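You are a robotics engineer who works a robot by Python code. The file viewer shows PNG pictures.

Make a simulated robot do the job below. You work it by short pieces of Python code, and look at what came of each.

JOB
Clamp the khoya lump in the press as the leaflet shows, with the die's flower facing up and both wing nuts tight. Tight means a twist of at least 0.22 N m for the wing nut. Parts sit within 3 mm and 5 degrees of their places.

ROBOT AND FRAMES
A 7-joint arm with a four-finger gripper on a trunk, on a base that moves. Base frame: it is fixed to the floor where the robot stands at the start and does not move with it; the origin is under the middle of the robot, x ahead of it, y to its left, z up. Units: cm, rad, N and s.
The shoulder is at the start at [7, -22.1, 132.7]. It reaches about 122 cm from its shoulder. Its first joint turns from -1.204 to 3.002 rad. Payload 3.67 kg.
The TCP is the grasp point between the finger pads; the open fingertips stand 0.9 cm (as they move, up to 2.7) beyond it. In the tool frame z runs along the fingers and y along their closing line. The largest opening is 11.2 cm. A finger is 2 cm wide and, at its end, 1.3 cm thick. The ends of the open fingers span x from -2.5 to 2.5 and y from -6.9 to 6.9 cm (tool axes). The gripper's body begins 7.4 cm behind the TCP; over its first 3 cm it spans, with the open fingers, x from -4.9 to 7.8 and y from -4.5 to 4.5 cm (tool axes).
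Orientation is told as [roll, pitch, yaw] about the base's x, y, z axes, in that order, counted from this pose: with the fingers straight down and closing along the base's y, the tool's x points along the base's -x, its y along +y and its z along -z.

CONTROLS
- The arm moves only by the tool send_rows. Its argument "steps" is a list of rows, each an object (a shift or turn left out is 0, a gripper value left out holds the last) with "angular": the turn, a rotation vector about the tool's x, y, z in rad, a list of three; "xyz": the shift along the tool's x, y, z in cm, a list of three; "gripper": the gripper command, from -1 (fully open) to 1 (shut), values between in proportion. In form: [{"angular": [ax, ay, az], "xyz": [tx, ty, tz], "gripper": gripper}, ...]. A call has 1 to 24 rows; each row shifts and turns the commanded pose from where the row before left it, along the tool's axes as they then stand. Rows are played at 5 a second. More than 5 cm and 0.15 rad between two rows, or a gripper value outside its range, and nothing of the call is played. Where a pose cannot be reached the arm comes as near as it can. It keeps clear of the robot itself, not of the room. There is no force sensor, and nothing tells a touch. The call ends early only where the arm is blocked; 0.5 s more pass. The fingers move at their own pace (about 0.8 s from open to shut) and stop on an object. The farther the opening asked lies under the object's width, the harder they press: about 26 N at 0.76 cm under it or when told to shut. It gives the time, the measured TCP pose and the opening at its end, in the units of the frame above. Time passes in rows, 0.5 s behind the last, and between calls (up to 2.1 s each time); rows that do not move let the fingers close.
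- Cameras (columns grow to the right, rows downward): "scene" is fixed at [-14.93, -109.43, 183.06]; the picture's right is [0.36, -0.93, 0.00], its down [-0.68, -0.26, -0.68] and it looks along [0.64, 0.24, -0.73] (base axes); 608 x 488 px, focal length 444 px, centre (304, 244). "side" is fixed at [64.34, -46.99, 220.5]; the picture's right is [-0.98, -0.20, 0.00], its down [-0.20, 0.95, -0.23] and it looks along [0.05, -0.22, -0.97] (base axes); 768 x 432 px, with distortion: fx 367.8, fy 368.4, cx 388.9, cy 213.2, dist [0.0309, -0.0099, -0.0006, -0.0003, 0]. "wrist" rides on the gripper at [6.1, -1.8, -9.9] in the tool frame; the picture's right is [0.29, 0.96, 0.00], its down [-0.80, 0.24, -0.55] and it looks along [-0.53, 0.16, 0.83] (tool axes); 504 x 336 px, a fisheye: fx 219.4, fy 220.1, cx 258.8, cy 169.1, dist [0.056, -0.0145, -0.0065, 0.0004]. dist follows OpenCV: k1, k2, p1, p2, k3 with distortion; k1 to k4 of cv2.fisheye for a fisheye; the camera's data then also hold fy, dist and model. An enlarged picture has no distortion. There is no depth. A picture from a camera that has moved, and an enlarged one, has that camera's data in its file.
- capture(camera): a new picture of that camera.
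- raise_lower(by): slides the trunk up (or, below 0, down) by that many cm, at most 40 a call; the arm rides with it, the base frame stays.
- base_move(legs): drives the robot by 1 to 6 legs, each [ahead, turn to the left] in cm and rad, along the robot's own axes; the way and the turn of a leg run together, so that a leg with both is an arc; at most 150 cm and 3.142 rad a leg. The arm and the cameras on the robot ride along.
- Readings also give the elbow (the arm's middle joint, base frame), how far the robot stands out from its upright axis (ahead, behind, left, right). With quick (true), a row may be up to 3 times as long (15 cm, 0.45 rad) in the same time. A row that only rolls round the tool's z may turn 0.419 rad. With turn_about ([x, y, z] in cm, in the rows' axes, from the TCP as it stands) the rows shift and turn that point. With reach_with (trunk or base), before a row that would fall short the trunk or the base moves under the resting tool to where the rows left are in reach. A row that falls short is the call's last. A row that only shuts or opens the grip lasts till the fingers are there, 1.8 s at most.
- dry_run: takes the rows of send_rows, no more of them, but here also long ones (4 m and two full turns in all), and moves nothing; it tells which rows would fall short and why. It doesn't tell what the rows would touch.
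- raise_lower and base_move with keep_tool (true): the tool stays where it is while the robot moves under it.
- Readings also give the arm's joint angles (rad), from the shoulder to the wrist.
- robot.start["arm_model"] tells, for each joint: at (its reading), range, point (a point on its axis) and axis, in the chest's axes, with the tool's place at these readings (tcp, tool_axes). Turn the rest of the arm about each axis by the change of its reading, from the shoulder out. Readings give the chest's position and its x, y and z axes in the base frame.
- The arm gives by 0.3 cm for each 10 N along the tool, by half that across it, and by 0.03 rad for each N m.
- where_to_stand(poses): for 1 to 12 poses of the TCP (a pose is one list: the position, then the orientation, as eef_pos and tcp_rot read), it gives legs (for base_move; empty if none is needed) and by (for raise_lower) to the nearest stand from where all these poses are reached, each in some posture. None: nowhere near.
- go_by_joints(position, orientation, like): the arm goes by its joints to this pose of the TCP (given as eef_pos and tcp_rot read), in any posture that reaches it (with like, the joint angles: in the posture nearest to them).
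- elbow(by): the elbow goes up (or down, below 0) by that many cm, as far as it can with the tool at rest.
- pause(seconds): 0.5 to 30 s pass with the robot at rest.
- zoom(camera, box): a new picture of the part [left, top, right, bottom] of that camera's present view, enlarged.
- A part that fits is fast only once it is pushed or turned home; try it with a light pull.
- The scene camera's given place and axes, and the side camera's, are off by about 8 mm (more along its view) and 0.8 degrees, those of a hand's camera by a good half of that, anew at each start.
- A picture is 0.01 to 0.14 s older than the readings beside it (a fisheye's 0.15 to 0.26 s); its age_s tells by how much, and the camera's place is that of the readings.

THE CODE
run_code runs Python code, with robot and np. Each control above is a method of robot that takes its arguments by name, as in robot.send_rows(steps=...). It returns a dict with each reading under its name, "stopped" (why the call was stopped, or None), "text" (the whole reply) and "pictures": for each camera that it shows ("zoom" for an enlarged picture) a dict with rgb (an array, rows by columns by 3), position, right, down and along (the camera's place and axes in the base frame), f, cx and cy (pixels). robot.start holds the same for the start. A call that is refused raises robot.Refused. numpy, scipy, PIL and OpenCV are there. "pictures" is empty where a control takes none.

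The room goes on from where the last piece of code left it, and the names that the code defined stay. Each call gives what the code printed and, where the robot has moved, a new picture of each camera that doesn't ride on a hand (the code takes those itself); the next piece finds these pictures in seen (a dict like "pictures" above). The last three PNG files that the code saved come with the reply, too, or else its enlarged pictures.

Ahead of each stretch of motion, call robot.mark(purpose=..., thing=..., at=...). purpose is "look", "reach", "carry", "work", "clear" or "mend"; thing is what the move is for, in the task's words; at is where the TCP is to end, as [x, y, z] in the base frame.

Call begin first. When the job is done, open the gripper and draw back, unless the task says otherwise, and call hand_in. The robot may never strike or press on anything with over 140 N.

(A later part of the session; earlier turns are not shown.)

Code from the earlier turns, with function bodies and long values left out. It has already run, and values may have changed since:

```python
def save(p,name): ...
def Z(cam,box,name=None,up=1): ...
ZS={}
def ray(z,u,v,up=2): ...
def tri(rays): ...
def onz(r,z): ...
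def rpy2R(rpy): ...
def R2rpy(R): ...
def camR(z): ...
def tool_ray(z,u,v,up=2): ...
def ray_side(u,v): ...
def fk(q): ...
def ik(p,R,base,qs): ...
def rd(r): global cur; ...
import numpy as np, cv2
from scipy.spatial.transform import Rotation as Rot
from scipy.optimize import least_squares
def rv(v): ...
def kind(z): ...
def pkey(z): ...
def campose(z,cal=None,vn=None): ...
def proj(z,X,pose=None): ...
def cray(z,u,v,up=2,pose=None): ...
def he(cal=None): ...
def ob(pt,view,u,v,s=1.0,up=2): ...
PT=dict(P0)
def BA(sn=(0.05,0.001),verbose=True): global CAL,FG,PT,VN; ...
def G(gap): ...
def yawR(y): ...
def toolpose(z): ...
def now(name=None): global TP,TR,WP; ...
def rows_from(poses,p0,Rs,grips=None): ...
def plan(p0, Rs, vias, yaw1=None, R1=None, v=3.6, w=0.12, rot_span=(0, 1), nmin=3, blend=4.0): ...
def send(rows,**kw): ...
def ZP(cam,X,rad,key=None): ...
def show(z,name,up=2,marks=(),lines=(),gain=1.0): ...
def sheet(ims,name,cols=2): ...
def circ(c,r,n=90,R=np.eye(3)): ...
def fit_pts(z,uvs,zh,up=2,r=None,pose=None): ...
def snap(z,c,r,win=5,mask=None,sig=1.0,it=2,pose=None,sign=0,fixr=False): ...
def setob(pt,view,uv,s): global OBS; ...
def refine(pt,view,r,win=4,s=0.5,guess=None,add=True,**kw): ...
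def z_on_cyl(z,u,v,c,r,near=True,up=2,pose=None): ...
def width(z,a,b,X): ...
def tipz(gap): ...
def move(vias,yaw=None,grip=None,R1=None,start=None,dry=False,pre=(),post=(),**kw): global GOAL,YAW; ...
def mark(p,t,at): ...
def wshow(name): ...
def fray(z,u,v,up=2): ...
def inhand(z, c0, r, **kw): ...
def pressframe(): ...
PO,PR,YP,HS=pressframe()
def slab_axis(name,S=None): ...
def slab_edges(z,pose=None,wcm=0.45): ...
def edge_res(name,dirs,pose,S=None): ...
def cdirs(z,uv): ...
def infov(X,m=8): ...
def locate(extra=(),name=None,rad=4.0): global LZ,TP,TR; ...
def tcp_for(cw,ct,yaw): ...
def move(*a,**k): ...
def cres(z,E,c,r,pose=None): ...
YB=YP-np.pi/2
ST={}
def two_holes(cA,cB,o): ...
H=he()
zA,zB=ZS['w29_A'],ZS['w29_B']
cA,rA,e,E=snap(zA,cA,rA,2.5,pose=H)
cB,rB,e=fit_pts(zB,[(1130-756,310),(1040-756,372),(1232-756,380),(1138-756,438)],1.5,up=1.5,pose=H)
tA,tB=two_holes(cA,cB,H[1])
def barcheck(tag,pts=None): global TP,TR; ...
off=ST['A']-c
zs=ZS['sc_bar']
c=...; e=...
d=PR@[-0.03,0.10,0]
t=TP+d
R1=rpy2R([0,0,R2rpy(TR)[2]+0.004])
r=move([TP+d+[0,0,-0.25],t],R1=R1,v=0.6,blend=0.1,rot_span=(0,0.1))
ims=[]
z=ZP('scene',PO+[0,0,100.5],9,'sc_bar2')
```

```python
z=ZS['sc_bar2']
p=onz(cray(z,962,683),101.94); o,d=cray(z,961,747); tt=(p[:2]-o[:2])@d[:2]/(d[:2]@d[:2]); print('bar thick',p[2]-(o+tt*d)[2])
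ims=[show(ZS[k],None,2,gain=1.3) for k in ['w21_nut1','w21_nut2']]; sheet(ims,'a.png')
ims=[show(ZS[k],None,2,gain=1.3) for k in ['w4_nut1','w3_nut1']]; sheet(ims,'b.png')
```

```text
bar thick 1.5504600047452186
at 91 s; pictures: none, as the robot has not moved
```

View /workdir/runs/start0/a.png

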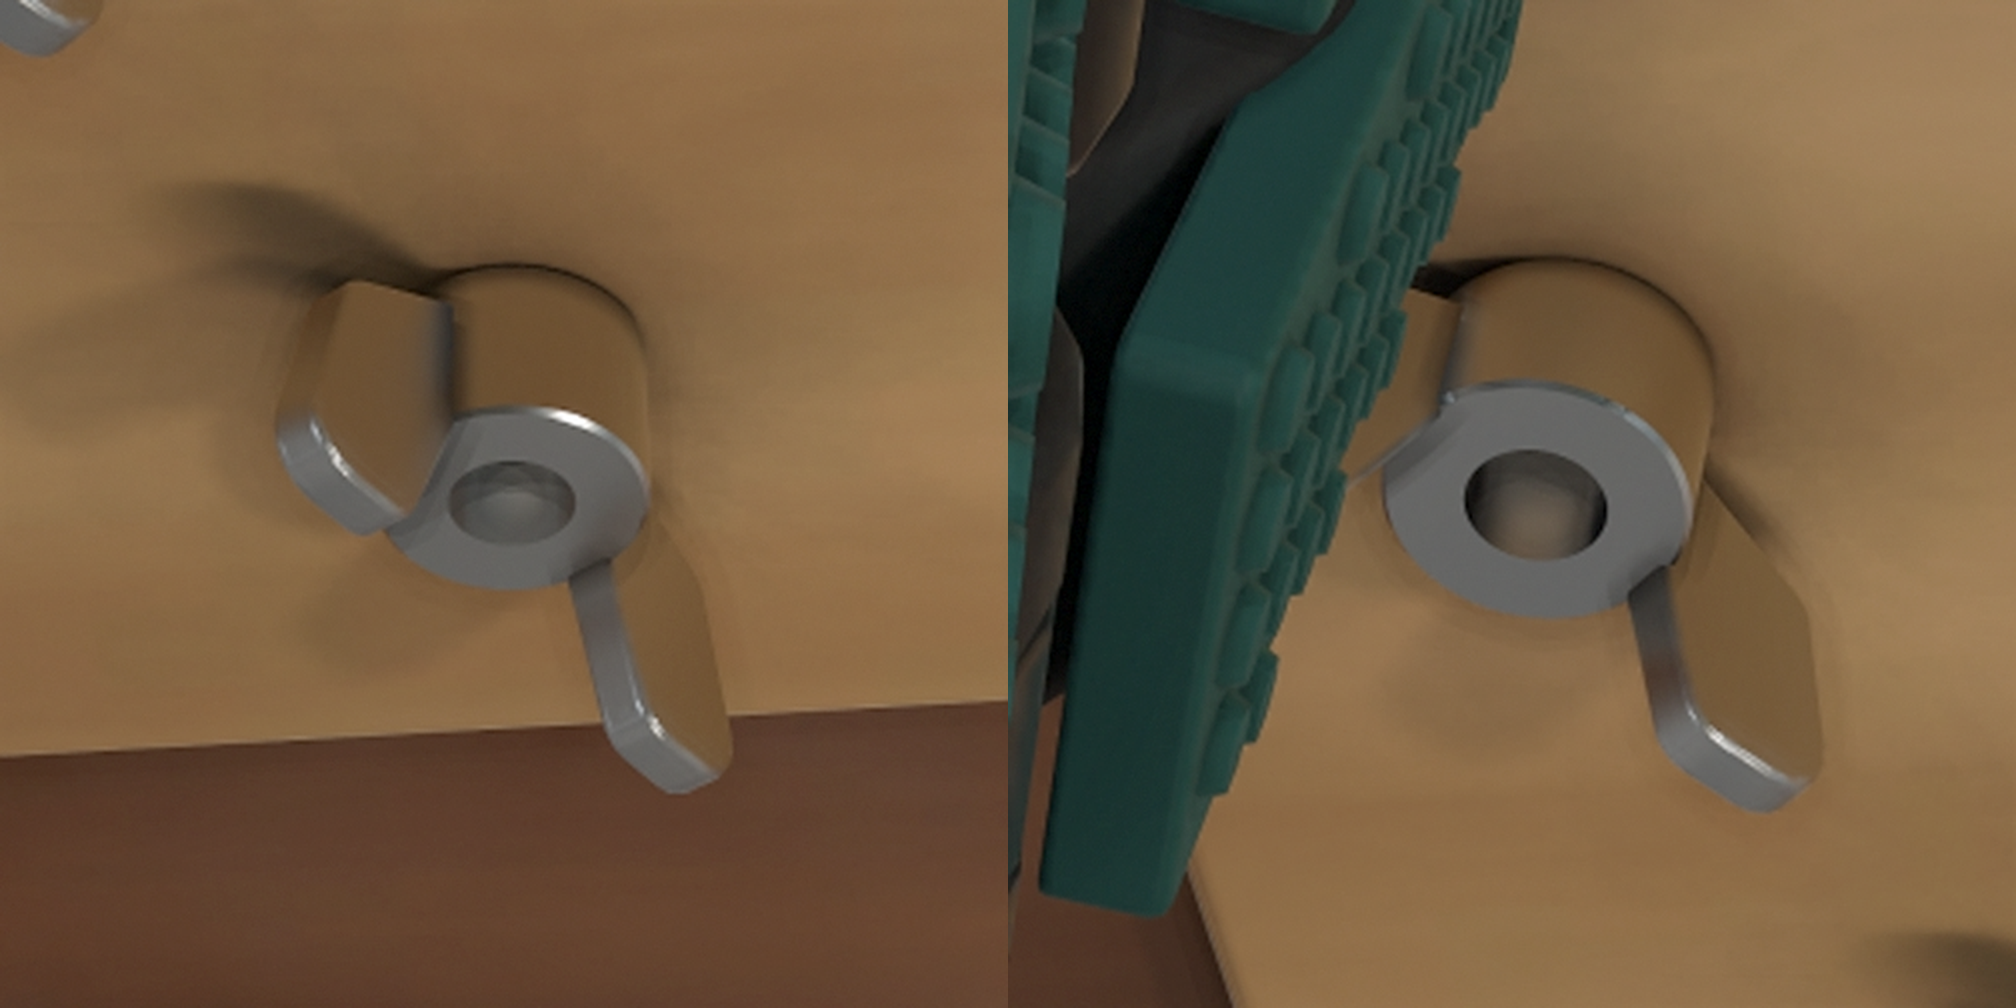

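View /workdir/runs/start0/b.png

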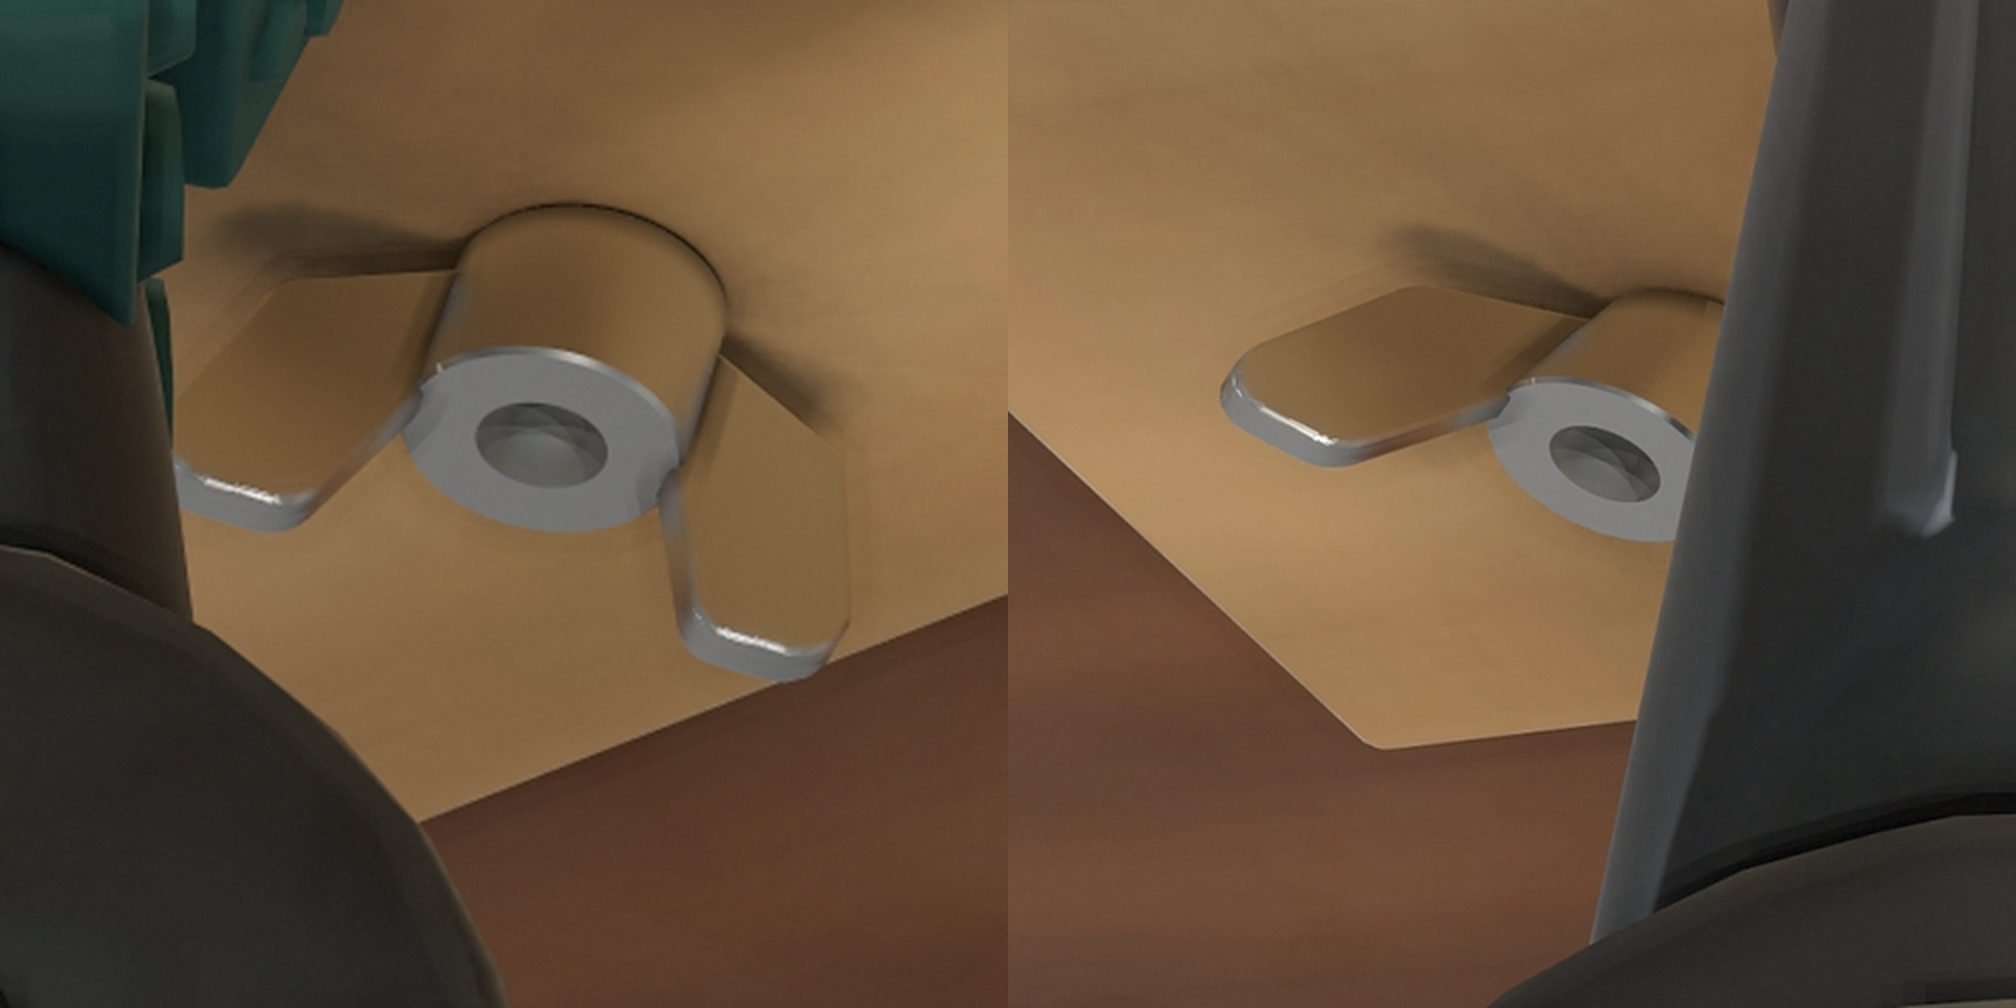

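```python
z=ZS['w4_nut1']; zt=88.285
c,rr,e=fit_pts(z,[(520,402),(475,440),(608,452),(550,488)],zt); c,rr,e,E=snap(z,c,rr,3); print(c,rr)
print('hub',fit_pts(z,[(520,347),(403,440),(560,532),(660,400)],zt))
print('bottom',z_on_cyl(z,570,205,c,0.91))
# wing plane direction from the two wing-top centre lines at a common height
def wingfit(z,c,uvs):
    def f(x):
        P=[onz(cray(z,u,v),x[0]) for u,v in uvs]; return ((P[0]+P[1])/2-c)[:2]
    s=least_squares(f,[89.4]); P=[onz(cray(z,u,v),s.x[0]) for u,v in uvs]; d=P[1]-P[0]
    return s.x[0],np.arctan2(d[1],d[0]),np.linalg.norm(d)/2,s.fun
print(wingfit(z,c,[(240,510),(752,658)]))
z2=ZS['w21_nut1']; c2,rr,e=fit_pts(z2,[(510,461),(449,503),(577,503),(515,546)],zt); print(c2,wingfit(z2,c2,[(330,480),(655,755)]))
ang=wingfit(z,c,[(240,510),(752,658)])[1]
u_=np.array([np.cos(ang),np.sin(ang),0]); n_=np.array([-u_[1],u_[0],0]); n_*=np.sign(n_@(campose(z)[1]-c))
for uv in [(458,270),(283,281),(176,405),(178,462),(205,480),(280,502),(315,480),(418,395),(718,355),(843,445),(848,620),(815,655),(790,658),(715,630),(692,600),(680,470)]:
    o,d=cray(z,*uv); P=o+d*((c+0.16*n_-o)@n_)/(d@n_); print(uv,round((P-c)@u_,2),round(P[2]-zt,2))
for k,view,uvs in [('nut1','si_parts2',[(494,304),(601,300)]),('nut2','si_parts2',[(737,326),(840,310)]),('nut1','sc_p2',[(866,170),(893,318)]),('nut2','sc_p2',[(873,505),(928,672)])]:
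    P=[onz(cray(ZS[view],u,v),89.45) for u,v in uvs]; d=P[0]-P[1]; print(k,view,np.arctan2(d[1],d[0]),np.linalg.norm(d)/2,(P[0]+P[1])/2)
```

```text
[  56.344 -132.295   88.285] 0.43558970972151745
hub (array([  56.34 , -132.25 ,   88.285]), np.float64(0.9430489735081057), np.float64(0.0007612894832728623))
bottom 86.98559163254085
(np.float64(89.36679191401163), np.float64(0.23944673579623324), np.float64(1.6696319819910146), array([0.043, 0.014]))
[  56.554 -132.347   88.285] (np.float64(89.25575961153179), np.float64(0.2277399748393559), np.float64(1.7863686604358127), array([-0.041, -0.089]))
(458, 270) -0.93 -1.03
(283, 281) -1.96 -0.52
(176, 405) -2.24 0.61
(178, 462) -2.08 0.99
(205, 480) -1.89 1.06
(280, 502) -1.42 1.06
(315, 480) -1.27 0.84
(418, 395) -0.87 0.02
(718, 355) 0.93 -1.0
(843, 445) 1.94 -0.59
(848, 620) 2.25 0.72
(815, 655) 2.08 1.04
(790, 658) 1.93 1.11
(715, 630) 1.41 1.07
(692, 600) 1.21 0.91
(680, 470) 0.9 -0.01
nut1 si_parts2 0.23811608230845074 1.7736334577347947 [  56.432 -132.289   89.45 ]
nut2 si_parts2 0.3667121951565036 1.7423310383236053 [  48.53  -133.259   89.45 ]
nut1 sc_p2 0.2317013728567537 1.752542438850117 [  56.081 -132.273   89.45 ]
nut2 sc_p2 0.3697884362596159 1.7780154586473789 [  48.237 -133.296   89.45 ]
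at 91 s; pictures: none, as the robot has not moved
```

```python
p0=GOAL[0].copy()
mark('clear','bar',[p0[0],p0[1],108.3])
r=move([[p0[0],p0[1],108.3]],start=GOAL,R1=GOAL[1],pre=[{'gripper':G(4.6)}],v=3.0)
locate(); wshow('a.png')
for k in 'AB':
    z=ZP('wrist',PT['post%s_top'%k],1.5,'w31_'+k); c,rr,e,E=snap(z,ST[k],0.294,8,sign=-1 if k=='A' else 0,it=3); print(k,PR.T@(c-PO),rr,e)
z=ZP('scene',PO+[0,0,98],9,'sc_bar3'); show(z,'c.png',gain=1.3)
N2=PT['nut2']; YN2=0.368-np.pi
tgt=[N2[0],N2[1],93.1]
move([[66,-82,109.3],[N2[0]+1,N2[1]+2.5,100],tgt],yaw=YN2,grip=G(4.0),v=4.6,blend=6,start=(TP,GOAL[1]),dry=True);
print(robot.dry_run(steps=[{'angular':[0,0,0.41],'xyz':[0,0,0.01]}]*3)['text'])
```

```text
t 93.0 pos [70.58, -69.31, 108.63] rot [0.002, 0.004, -1.839] gap 4.55 stopped None
  q [2.363, 0.009, 0.571, 1.936, 2.442, 0.635, -0.705] elbow [43.9, -84.91, 167.78] base [10.13, -47.41, -0.419] chest [10.33, -47.52, 132.72]
tool(cam) [ 70.518 -69.344 108.621] [ 0.003  0.003 -1.841]
  err [-0.235 -0.044  0.321] [ 0.002 -0.004  0.003] rows 6
locate {'f': (70, 0.004), 'b': (17, -0.002), 'a': (17, -0.001), 'k': (103, 0.004)} corr [ 0.036 -0.062 -0.074] [-1.096 -0.023 -0.441]
  TP [ 70.552 -69.417 108.553] rpy [ 0.004  0.002 -1.841] in press [ -0.153  -0.009 108.553]
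A [ -0.025   7.189 103.684] 0.29745700420000876 0.0016006186431563904
B [ -0.023  -7.157 103.685] 0.2947811997682027 0.003356458156356606
21 every row is in reach
every row is in reach
at 93 s; pictures: scene, side, a.png, c.png
```

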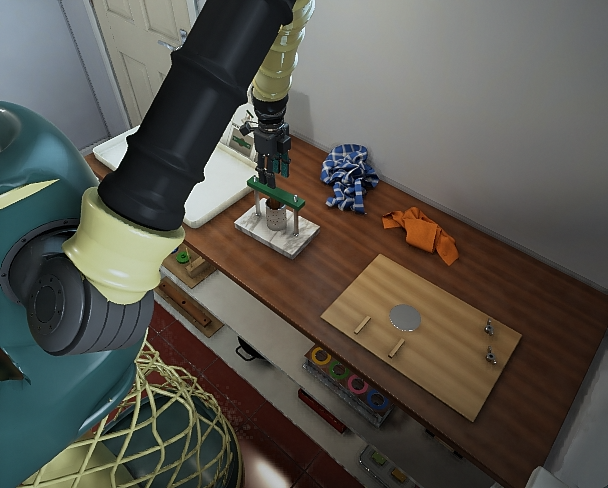

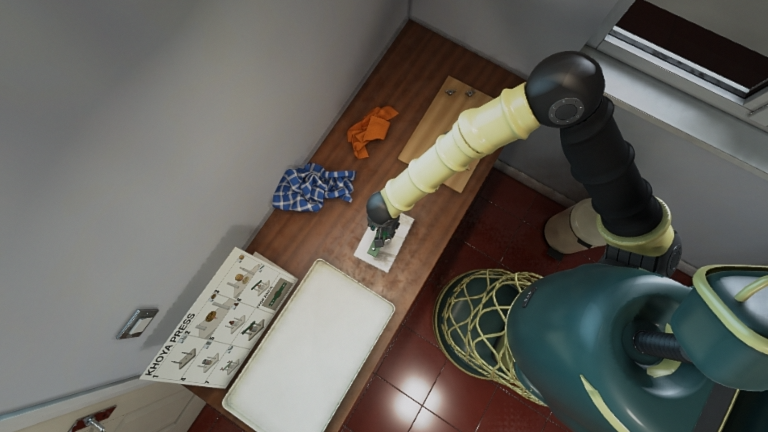

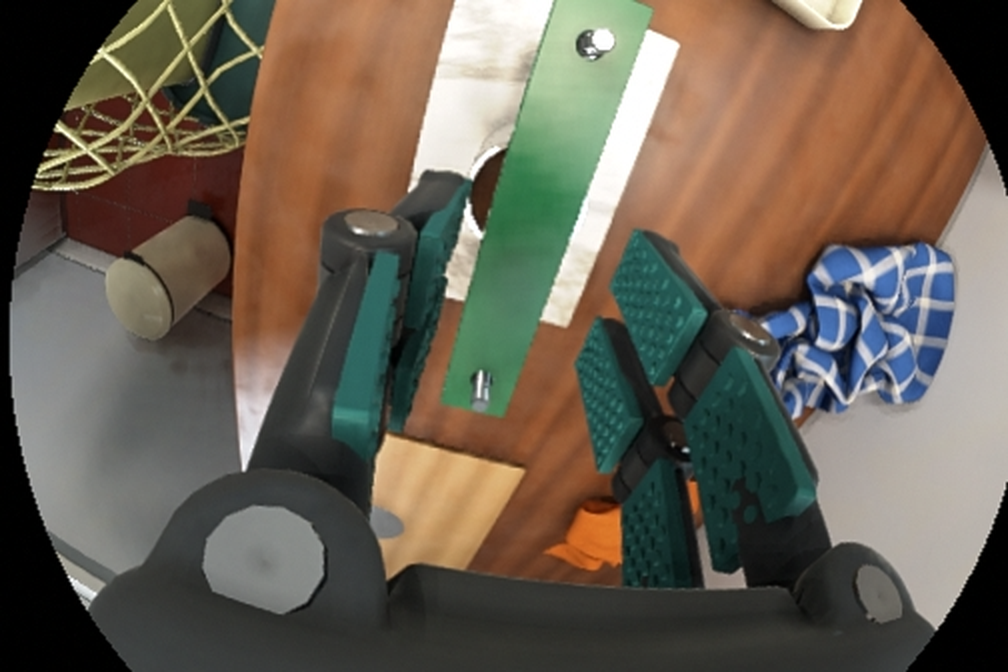

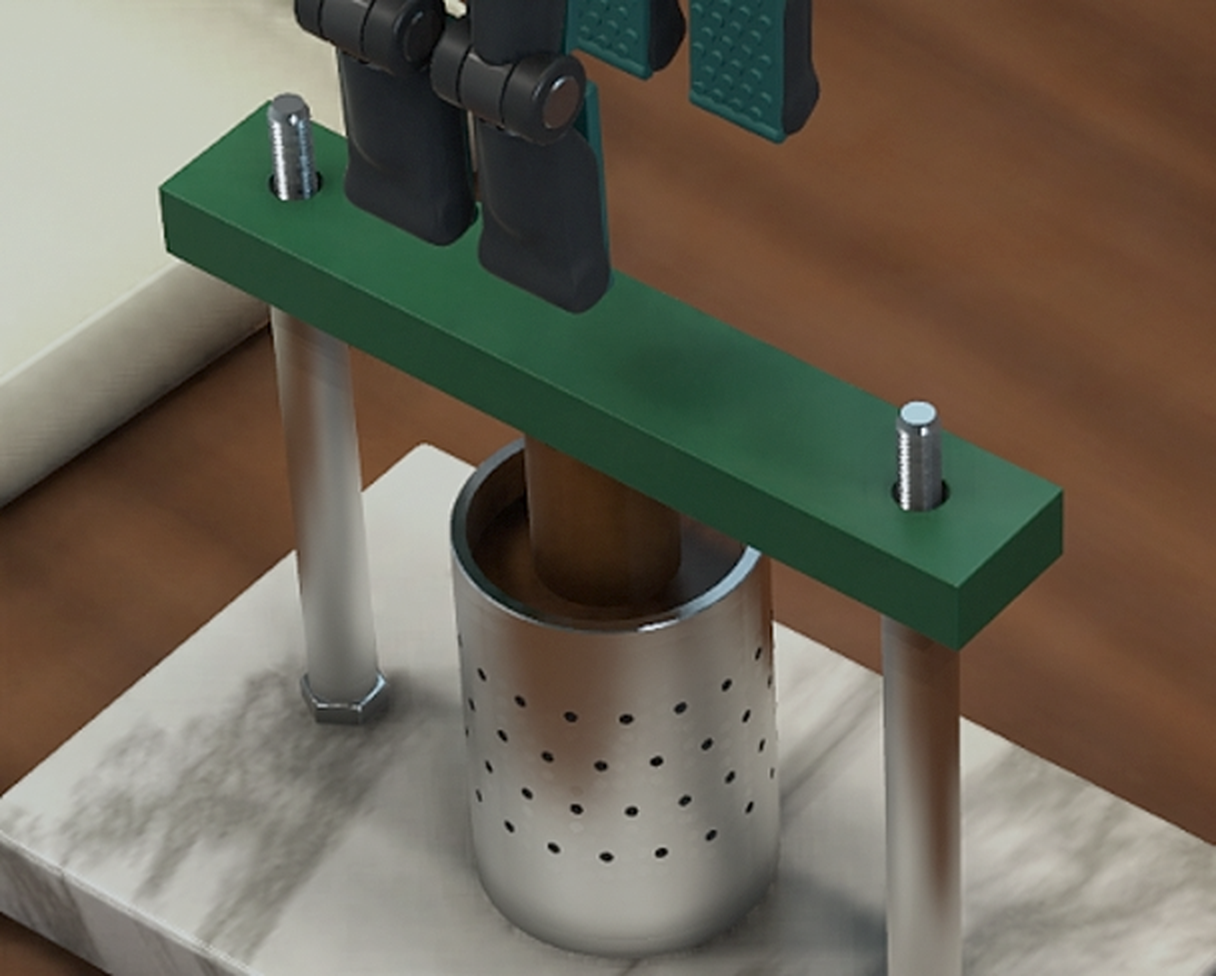

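```python
_plan=plan
def plan(p0,Rs,vias,yaw1=None,R1=None,**k):
    if R1 is not None:
        # small change of orientation: interpolate directly
        out=_plan(p0,Rs,vias,yaw1=None,R1=Rs,**k); w=Rot.from_matrix(R1@Rs.T).as_rotvec(); n=len(out)
        a,b=k.get('rot_span',(0,1))
        return [(p,rv(w*np.clip(((i+1)/n-a)/(b-a),0,1))@Rs) for i,(p,_) in enumerate(out)]
    return _plan(p0,Rs,vias,yaw1=yaw1,**k)
mark('reach','wing nut',tgt)
r=move([[66,-82,109.3],[N2[0]+1,N2[1]+2.5,100],tgt],yaw=YN2,grip=lambda t:G(4.6) if t<0.3 else G(4.0),v=4.6,blend=6,start=(TP,GOAL[1]))
wshow('a.png')
z=ZP('wrist',N2,3.0,'w32_nut'); show(z,'b.png',lines=[proj(z,circ(N2,0.435))],gain=1.3)
```

```text
t 97.9 pos [49.04, -133.26, 92.81] rot [0.003, 0.003, -2.768] gap 3.98 stopped None
  q [2.204, 0.757, -0.031, 1.538, 2.447, 0.632, -0.867] elbow [22.71, -116.55, 151.84] base [10.13, -47.41, -0.419] chest [10.32, -47.47, 132.59]
tool(cam) [  49.087 -133.293   92.804] [ 0.003  0.004 -2.769]
  err [ 0.583  0.007 -0.296] [-0.002 -0.004  0.004] rows 21
at 98 s; pictures: scene, side, a.png, b.png
```

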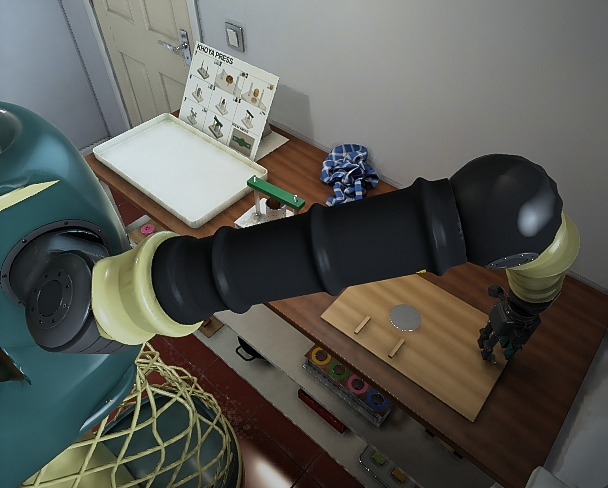

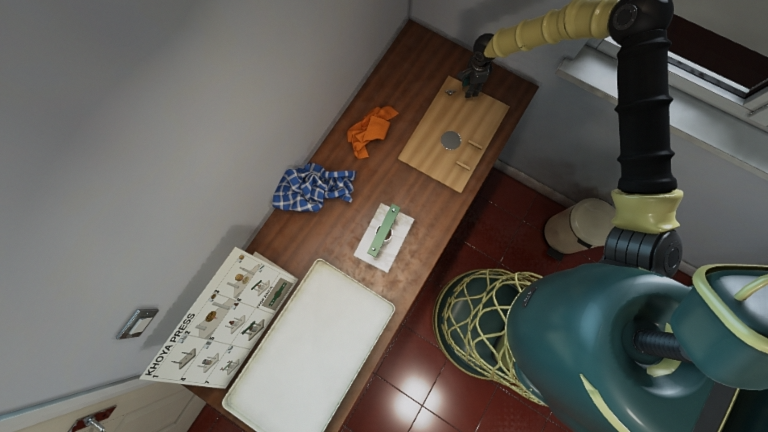

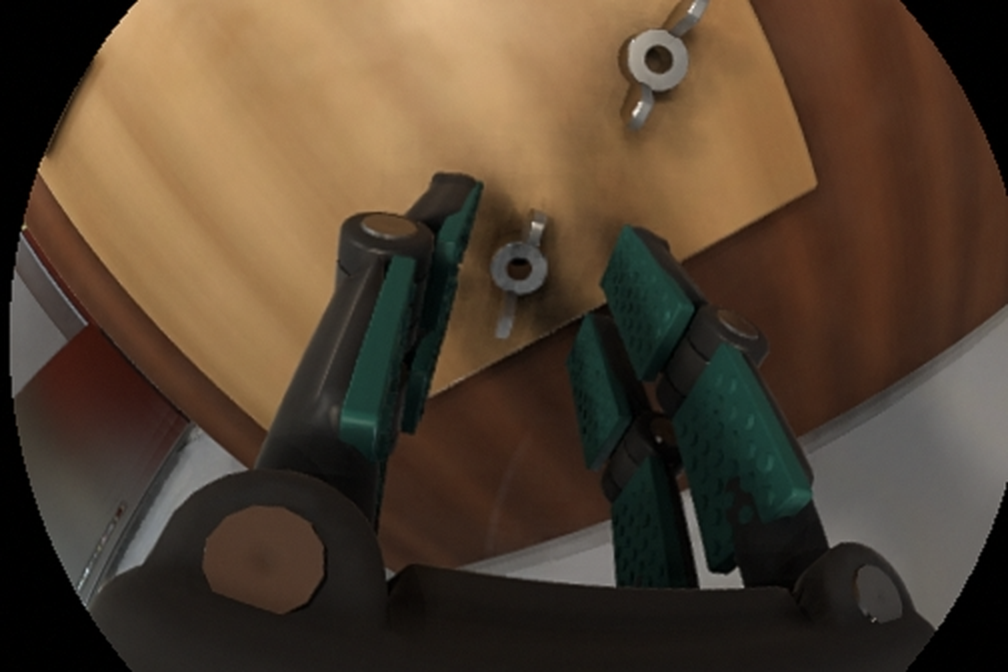

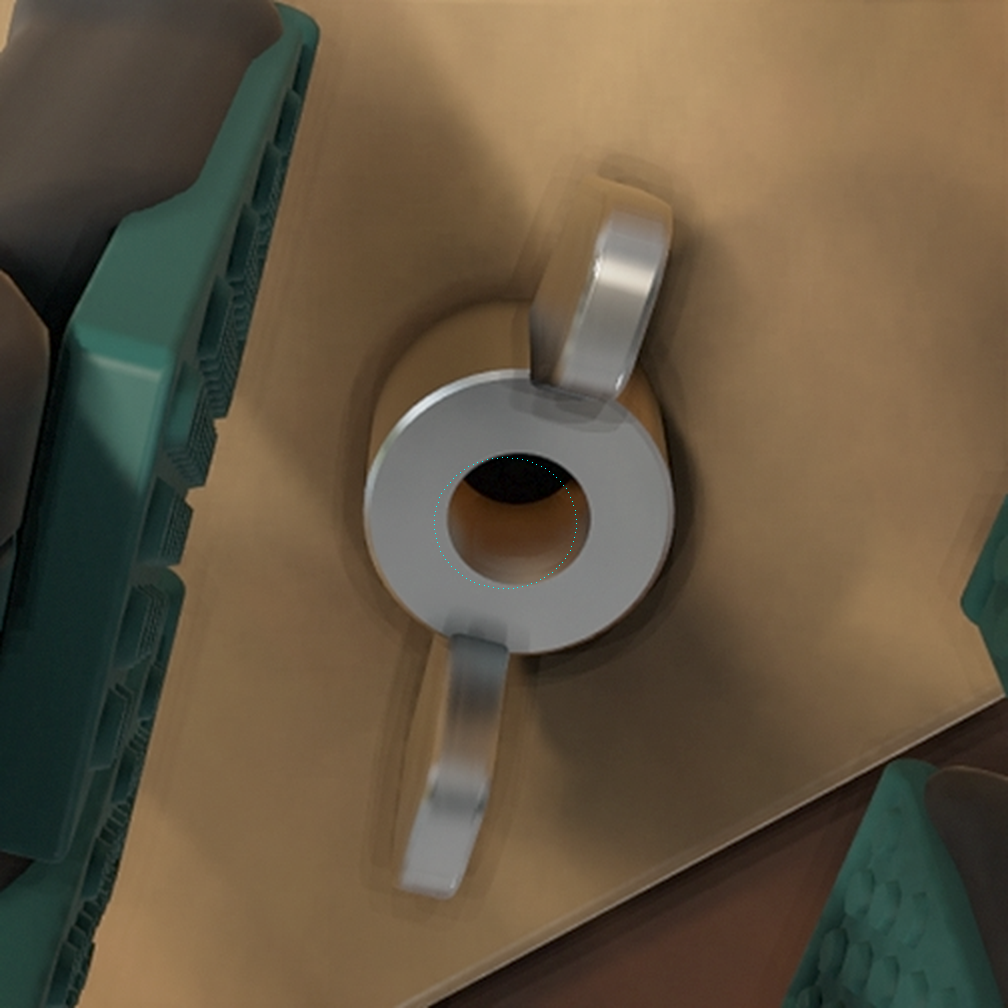

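```python
def nutfit(z,c0,win=8,pose=None):
    o=(campose(z) if pose is None else pose)[1]
    c,rr,e,E=snap(z,c0,0.435,win,sign=1,it=3,pose=pose); c2,r2,e2,E2=snap(z,c,0.93,3,sign=-1,pose=pose)
    print('bore',c,round(rr,4),round(e,4),'hub',c2,round(r2,4),round(e2,4)); return o+(c-o)*0.435/rr,E
Nc,E=nutfit(z,N2,10); print(Nc,'tool',TR.T@(Nc-TP))
print(wingfit(z,Nc,[(628,265),(443,832)]))
z1=ZP('wrist',PT['nut1'],3.0,'w32_nut1'); N1c,E=nutfit(z1,PT['nut1'],12); print(N1c)
tgt=[Nc[0],Nc[1],Nc[2]+1.72]
mark('reach','wing nut',tgt)
r=move([[tgt[0],tgt[1],TP[2]-0.9],tgt],R1=rpy2R([0,0,YN2]),v=1.0,blend=0.5)
z=ZP('wrist',Nc,3.0,'w33_nut'); nt,E=nutfit(z,[0,0,1.72],14,pose=he()); print('nut in tool',nt); show(z,'b.png',lines=[E],gain=1.3)
```

```text
bore [  48.575 -133.349   88.285] 0.4375 0.0012 hub [  48.597 -133.33    88.285] 0.9414 0.0057
[  48.602 -133.327   88.361] tool [-0.479 -0.159  4.442]
(np.float64(89.03990026436873), np.float64(-2.7675311353728334), np.float64(1.8829116160592334), array([ 0.033, -0.04 ]))
bore [  56.471 -132.346   88.285] 0.439 0.0012 hub [  56.465 -132.343   88.285] 0.9164 0.0169
[  56.443 -132.32    88.408]
t 100.5 pos [48.46, -133.24, 90.2] rot [0.003, 0.003, -2.768] gap 3.98 stopped None
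  q [2.155, 0.771, -0.012, 1.524, 2.431, 0.606, -0.864] elbow [23.02, -116.59, 150.03] base [10.13, -47.41, -0.419] chest [10.31, -47.48, 132.59]
tool(cam) [  48.544 -133.369   90.289] [ 0.003  0.003 -2.77 ]
  err [-0.059 -0.042  0.209] [-0.002 -0.004  0.003] rows 8
bore [ 0.157 -0.091  1.72 ] 0.4282 0.001 hub [ 0.181 -0.103  1.72 ] 0.9214 0.0073
nut in tool [ 0.074 -0.061  1.89 ]
at 101 s; pictures: scene, side, b.png
```

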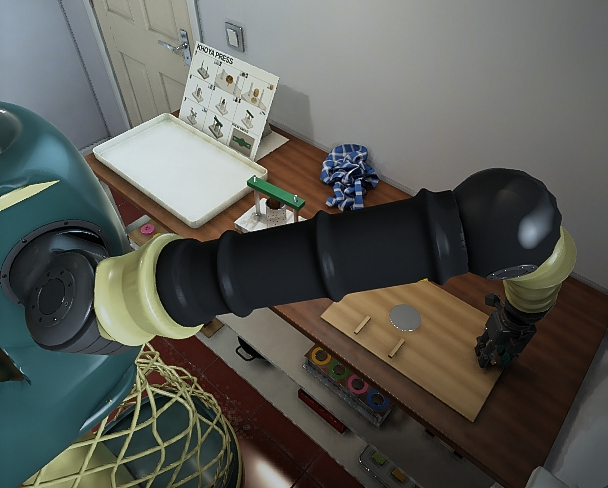

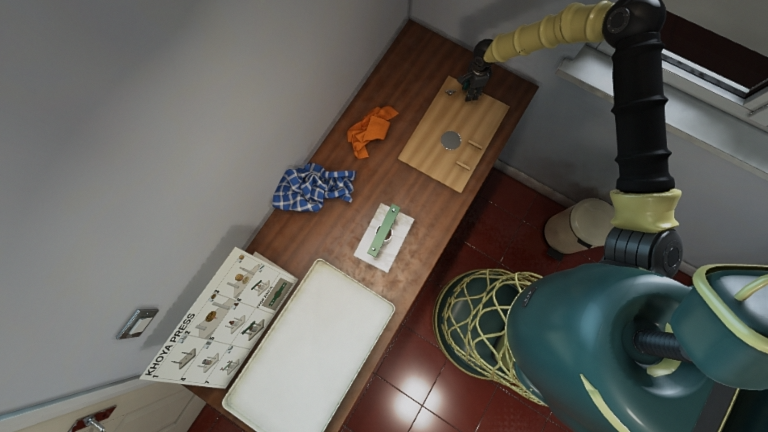

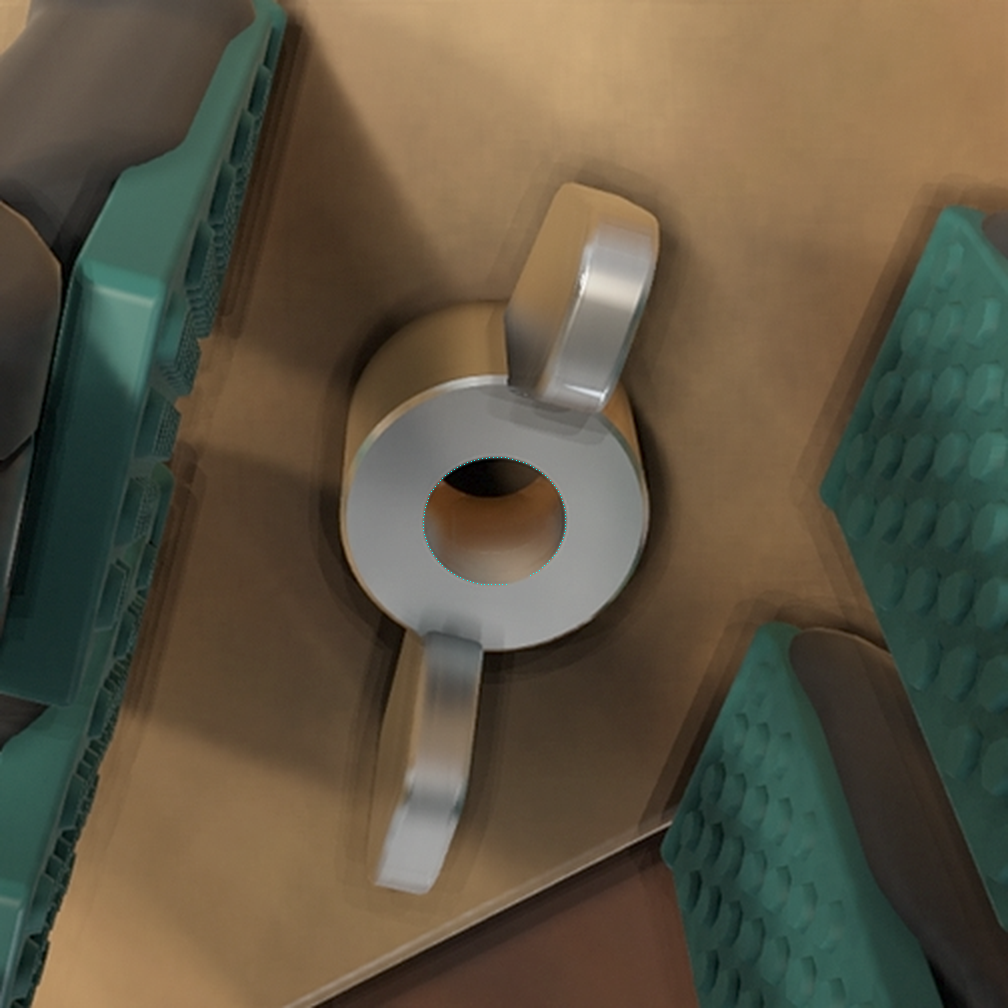

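```python
mark('reach','wing nut',TP+[0,0,-0.15])
r=send([{'xyz':[0.04,-0.03,0.15],'gripper':G(2.6)},{'gripper':G(0.6)},{'xyz':[0,0,0]}]); now()
z=ZP('wrist',TP+[0,0,-1.7],3.0,'w34_nut'); show(z,'b.png',lines=[proj(z,circ([0,0,1.74],0.435),he()),proj(z,circ([0,0,1.74],0.93),he())],gain=1.4)
z=ZP('scene',TP+[0,0,-1.7],5.0); show(z,'c.png',gain=1.6)
```

```text
t 101.4 pos [48.48, -133.24, 90.02] rot [-0.004, 0.006, -2.774] gap 1.47 stopped None
  q [2.15, 0.775, -0.007, 1.518, 2.436, 0.613, -0.866] elbow [23.07, -117.07, 149.81] base [10.13, -47.41, -0.419] chest [10.31, -47.47, 132.59]
tool(cam) [  48.473 -133.43    90.054] [-0.003  0.003 -2.774]
at 101 s; pictures: scene, side, b.png, c.png
```

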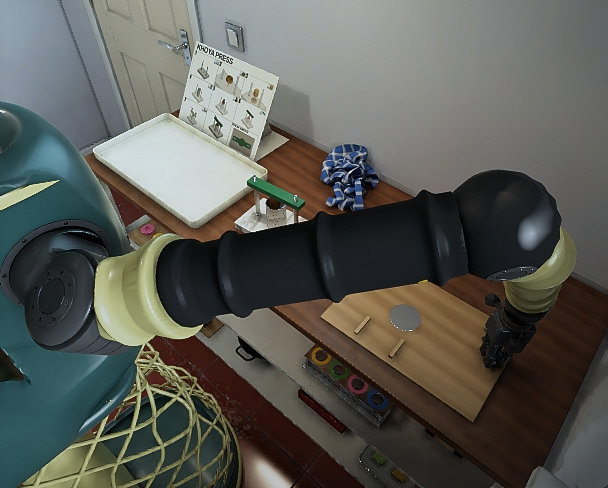

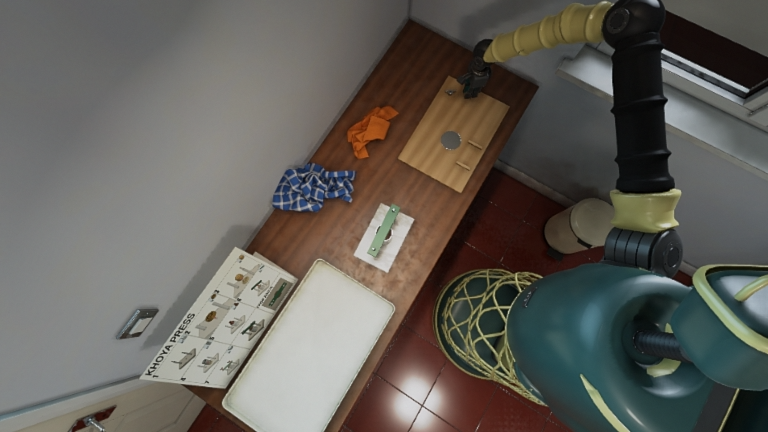

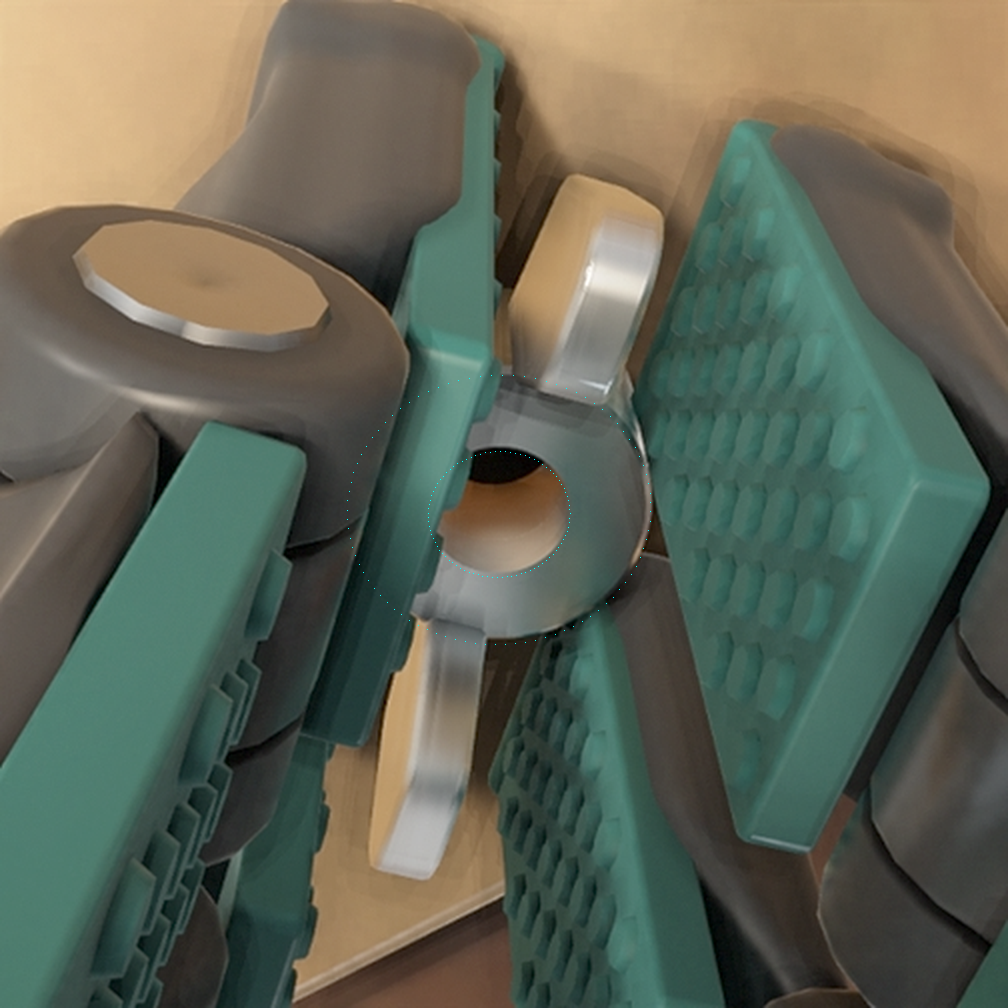

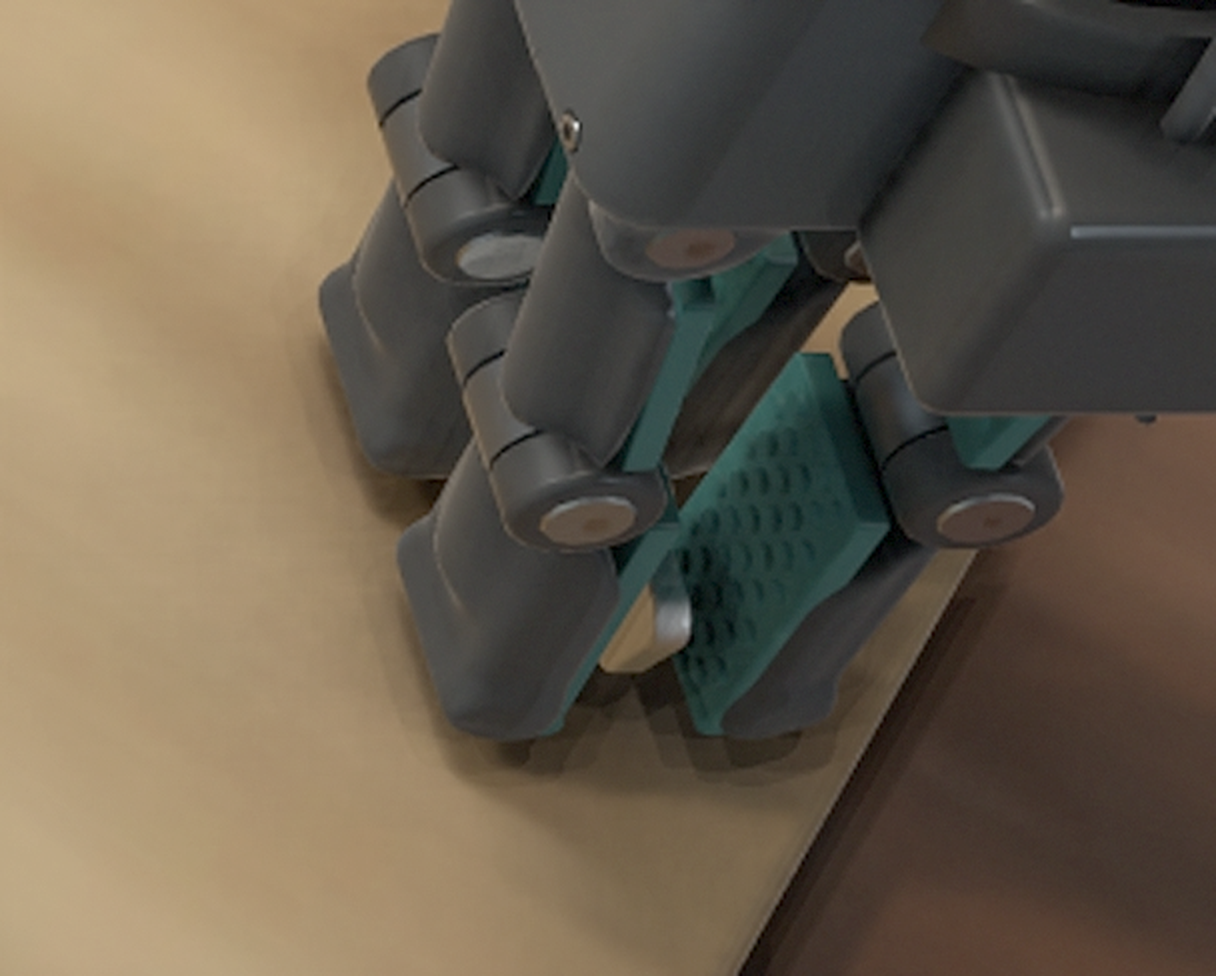

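```python
SA=PO+PR@[-0.02,7.178,103.685]; SB=PO+PR@[-0.02,-7.17,103.685]
t=SA+[0,0,6.0]
rows=move([[TP[0],TP[1],101],[68,-79,110.5],[t[0],t[1],111.2],t],yaw=0.25,v=4.9,w=0.1485,blend=7,post=[],dry=True)
print(len(rows))
poses=plan(TP,TR,[[TP[0],TP[1],101],[68,-79,110.5],[t[0],t[1],111.2],t],yaw1=0.25,v=4.9,w=0.1485,blend=7)
print(np.array([p for p,_ in poses]))
# coarse test of the wrist's range at the stud
big=rows_from(poses[3::4]+[(SA+[0,0,3],yawR(0.25))],TP,TR)
for extra in ([{'angular':[0,0,0.5]}]*12,[{'angular':[0,0,-0.2]}]*6):
    try: print(robot.dry_run(steps=big+extra)['text'])
    except robot.Refused as e: print('refused',e)
```

```text
24 every row is in reach
24
[[  48.473 -133.43    90.729]
 [  48.473 -133.43    92.753]
 [  48.538 -133.249   96.115]
 [  49.118 -131.635   99.718]
 [  50.277 -128.403  101.761]
 [  51.618 -124.666  102.53 ]
 [  52.966 -120.906  103.186]
 [  54.315 -117.146  103.842]
 [  55.664 -113.387  104.498]
 [  57.013 -109.627  105.155]
 [  58.362 -105.867  105.811]
 [  59.711 -102.107  106.467]
 [  61.059  -98.347  107.123]
 [  62.408  -94.587  107.779]
 [  63.757  -90.827  108.436]
 [  65.106  -87.068  109.092]
 [  66.442  -83.299  109.723]
 [  67.713  -79.489  110.227]
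 [  68.908  -75.639  110.587]
 [  70.029  -71.756  110.808]
 [  71.12   -67.86   110.955]
 [  72.029  -64.616  110.841]
 [  72.548  -62.763  110.284]
 [  72.613  -62.531  109.685]]
every row is in reach
would fall short: row 11, 12, 13 (row 11: joint 7 at its end (1 is at the shoulder); short by 0.0 cm and 0.07 rad; another posture of the arm reaches the last pose; with reach_with the robot looks for a place from which the rows are in reach)
at 101 s; pictures: scene, side
```

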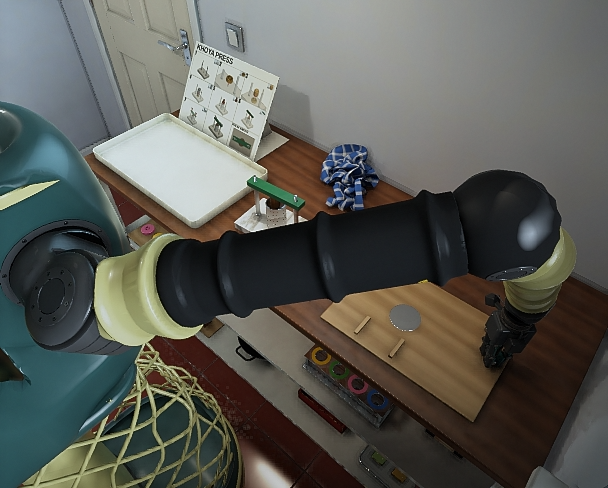

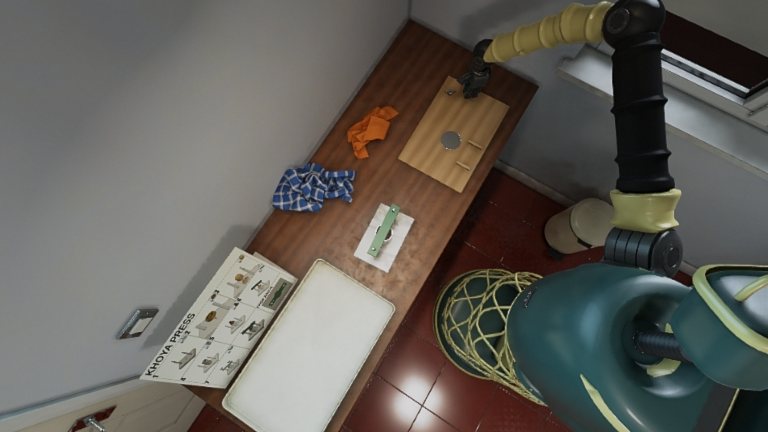

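```python
mark('carry','wing nut',t)
r=move([[TP[0],TP[1],101],[68,-79,110.5],[t[0],t[1],111.2],t],yaw=0.25,v=4.9,w=0.1485,blend=7,post=[])
rd(robot.pause(seconds=0.5)); now(); locate(name='c.png'); wshow('a.png')
z=ZP('wrist',TP+[0,0,-3.5],3.6,'w35_nut'); show(z,'b.png',lines=[proj(z,circ([0,0,1.76],0.435),he()),proj(z,circ(SA,0.295))],gain=1.3)
```

```text
t 106.8 pos [72.72, -62.15, 109.5] rot [-0.003, 0.001, 0.254] gap 1.47 stopped None
  q [2.14, 0.136, 0.911, 1.866, 2.056, 0.935, -2.44] elbow [46.88, -92.56, 158.96] base [10.13, -47.41, -0.419] chest [10.32, -47.4, 132.76]
tool(cam) [ 72.734 -62.189 109.553] [-0.    -0.002  0.251]
  err [ 0.12   0.343 -0.132] [ 0.    -0.002  0.001] rows 24
t 107.3 pos [72.66, -62.34, 109.68] rot [-0.003, 0.001, 0.254] gap 1.47 stopped None
  q [2.14, 0.14, 0.911, 1.868, 2.056, 0.937, -2.442] elbow [47.05, -92.7, 158.83] base [10.13, -47.41, -0.419] chest [10.31, -47.41, 132.76]
tool(cam) [ 72.784 -62.377 109.612] [-0.002 -0.001  0.251]
locate {'f': (76, 0.002), 'a': (35, -0.002), 'k': (111, 0.004), 'b': (8, -0.001)} corr [-0.067 -0.039 -0.08 ] [-0.414  1.236 -1.486]
  TP [ 72.71  -62.428 109.523] rpy [-0.002  0.     0.25 ] in press [  0.045   7.303 109.523]
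at 107 s; pictures: scene, side, c.png, a.png, b.png
```

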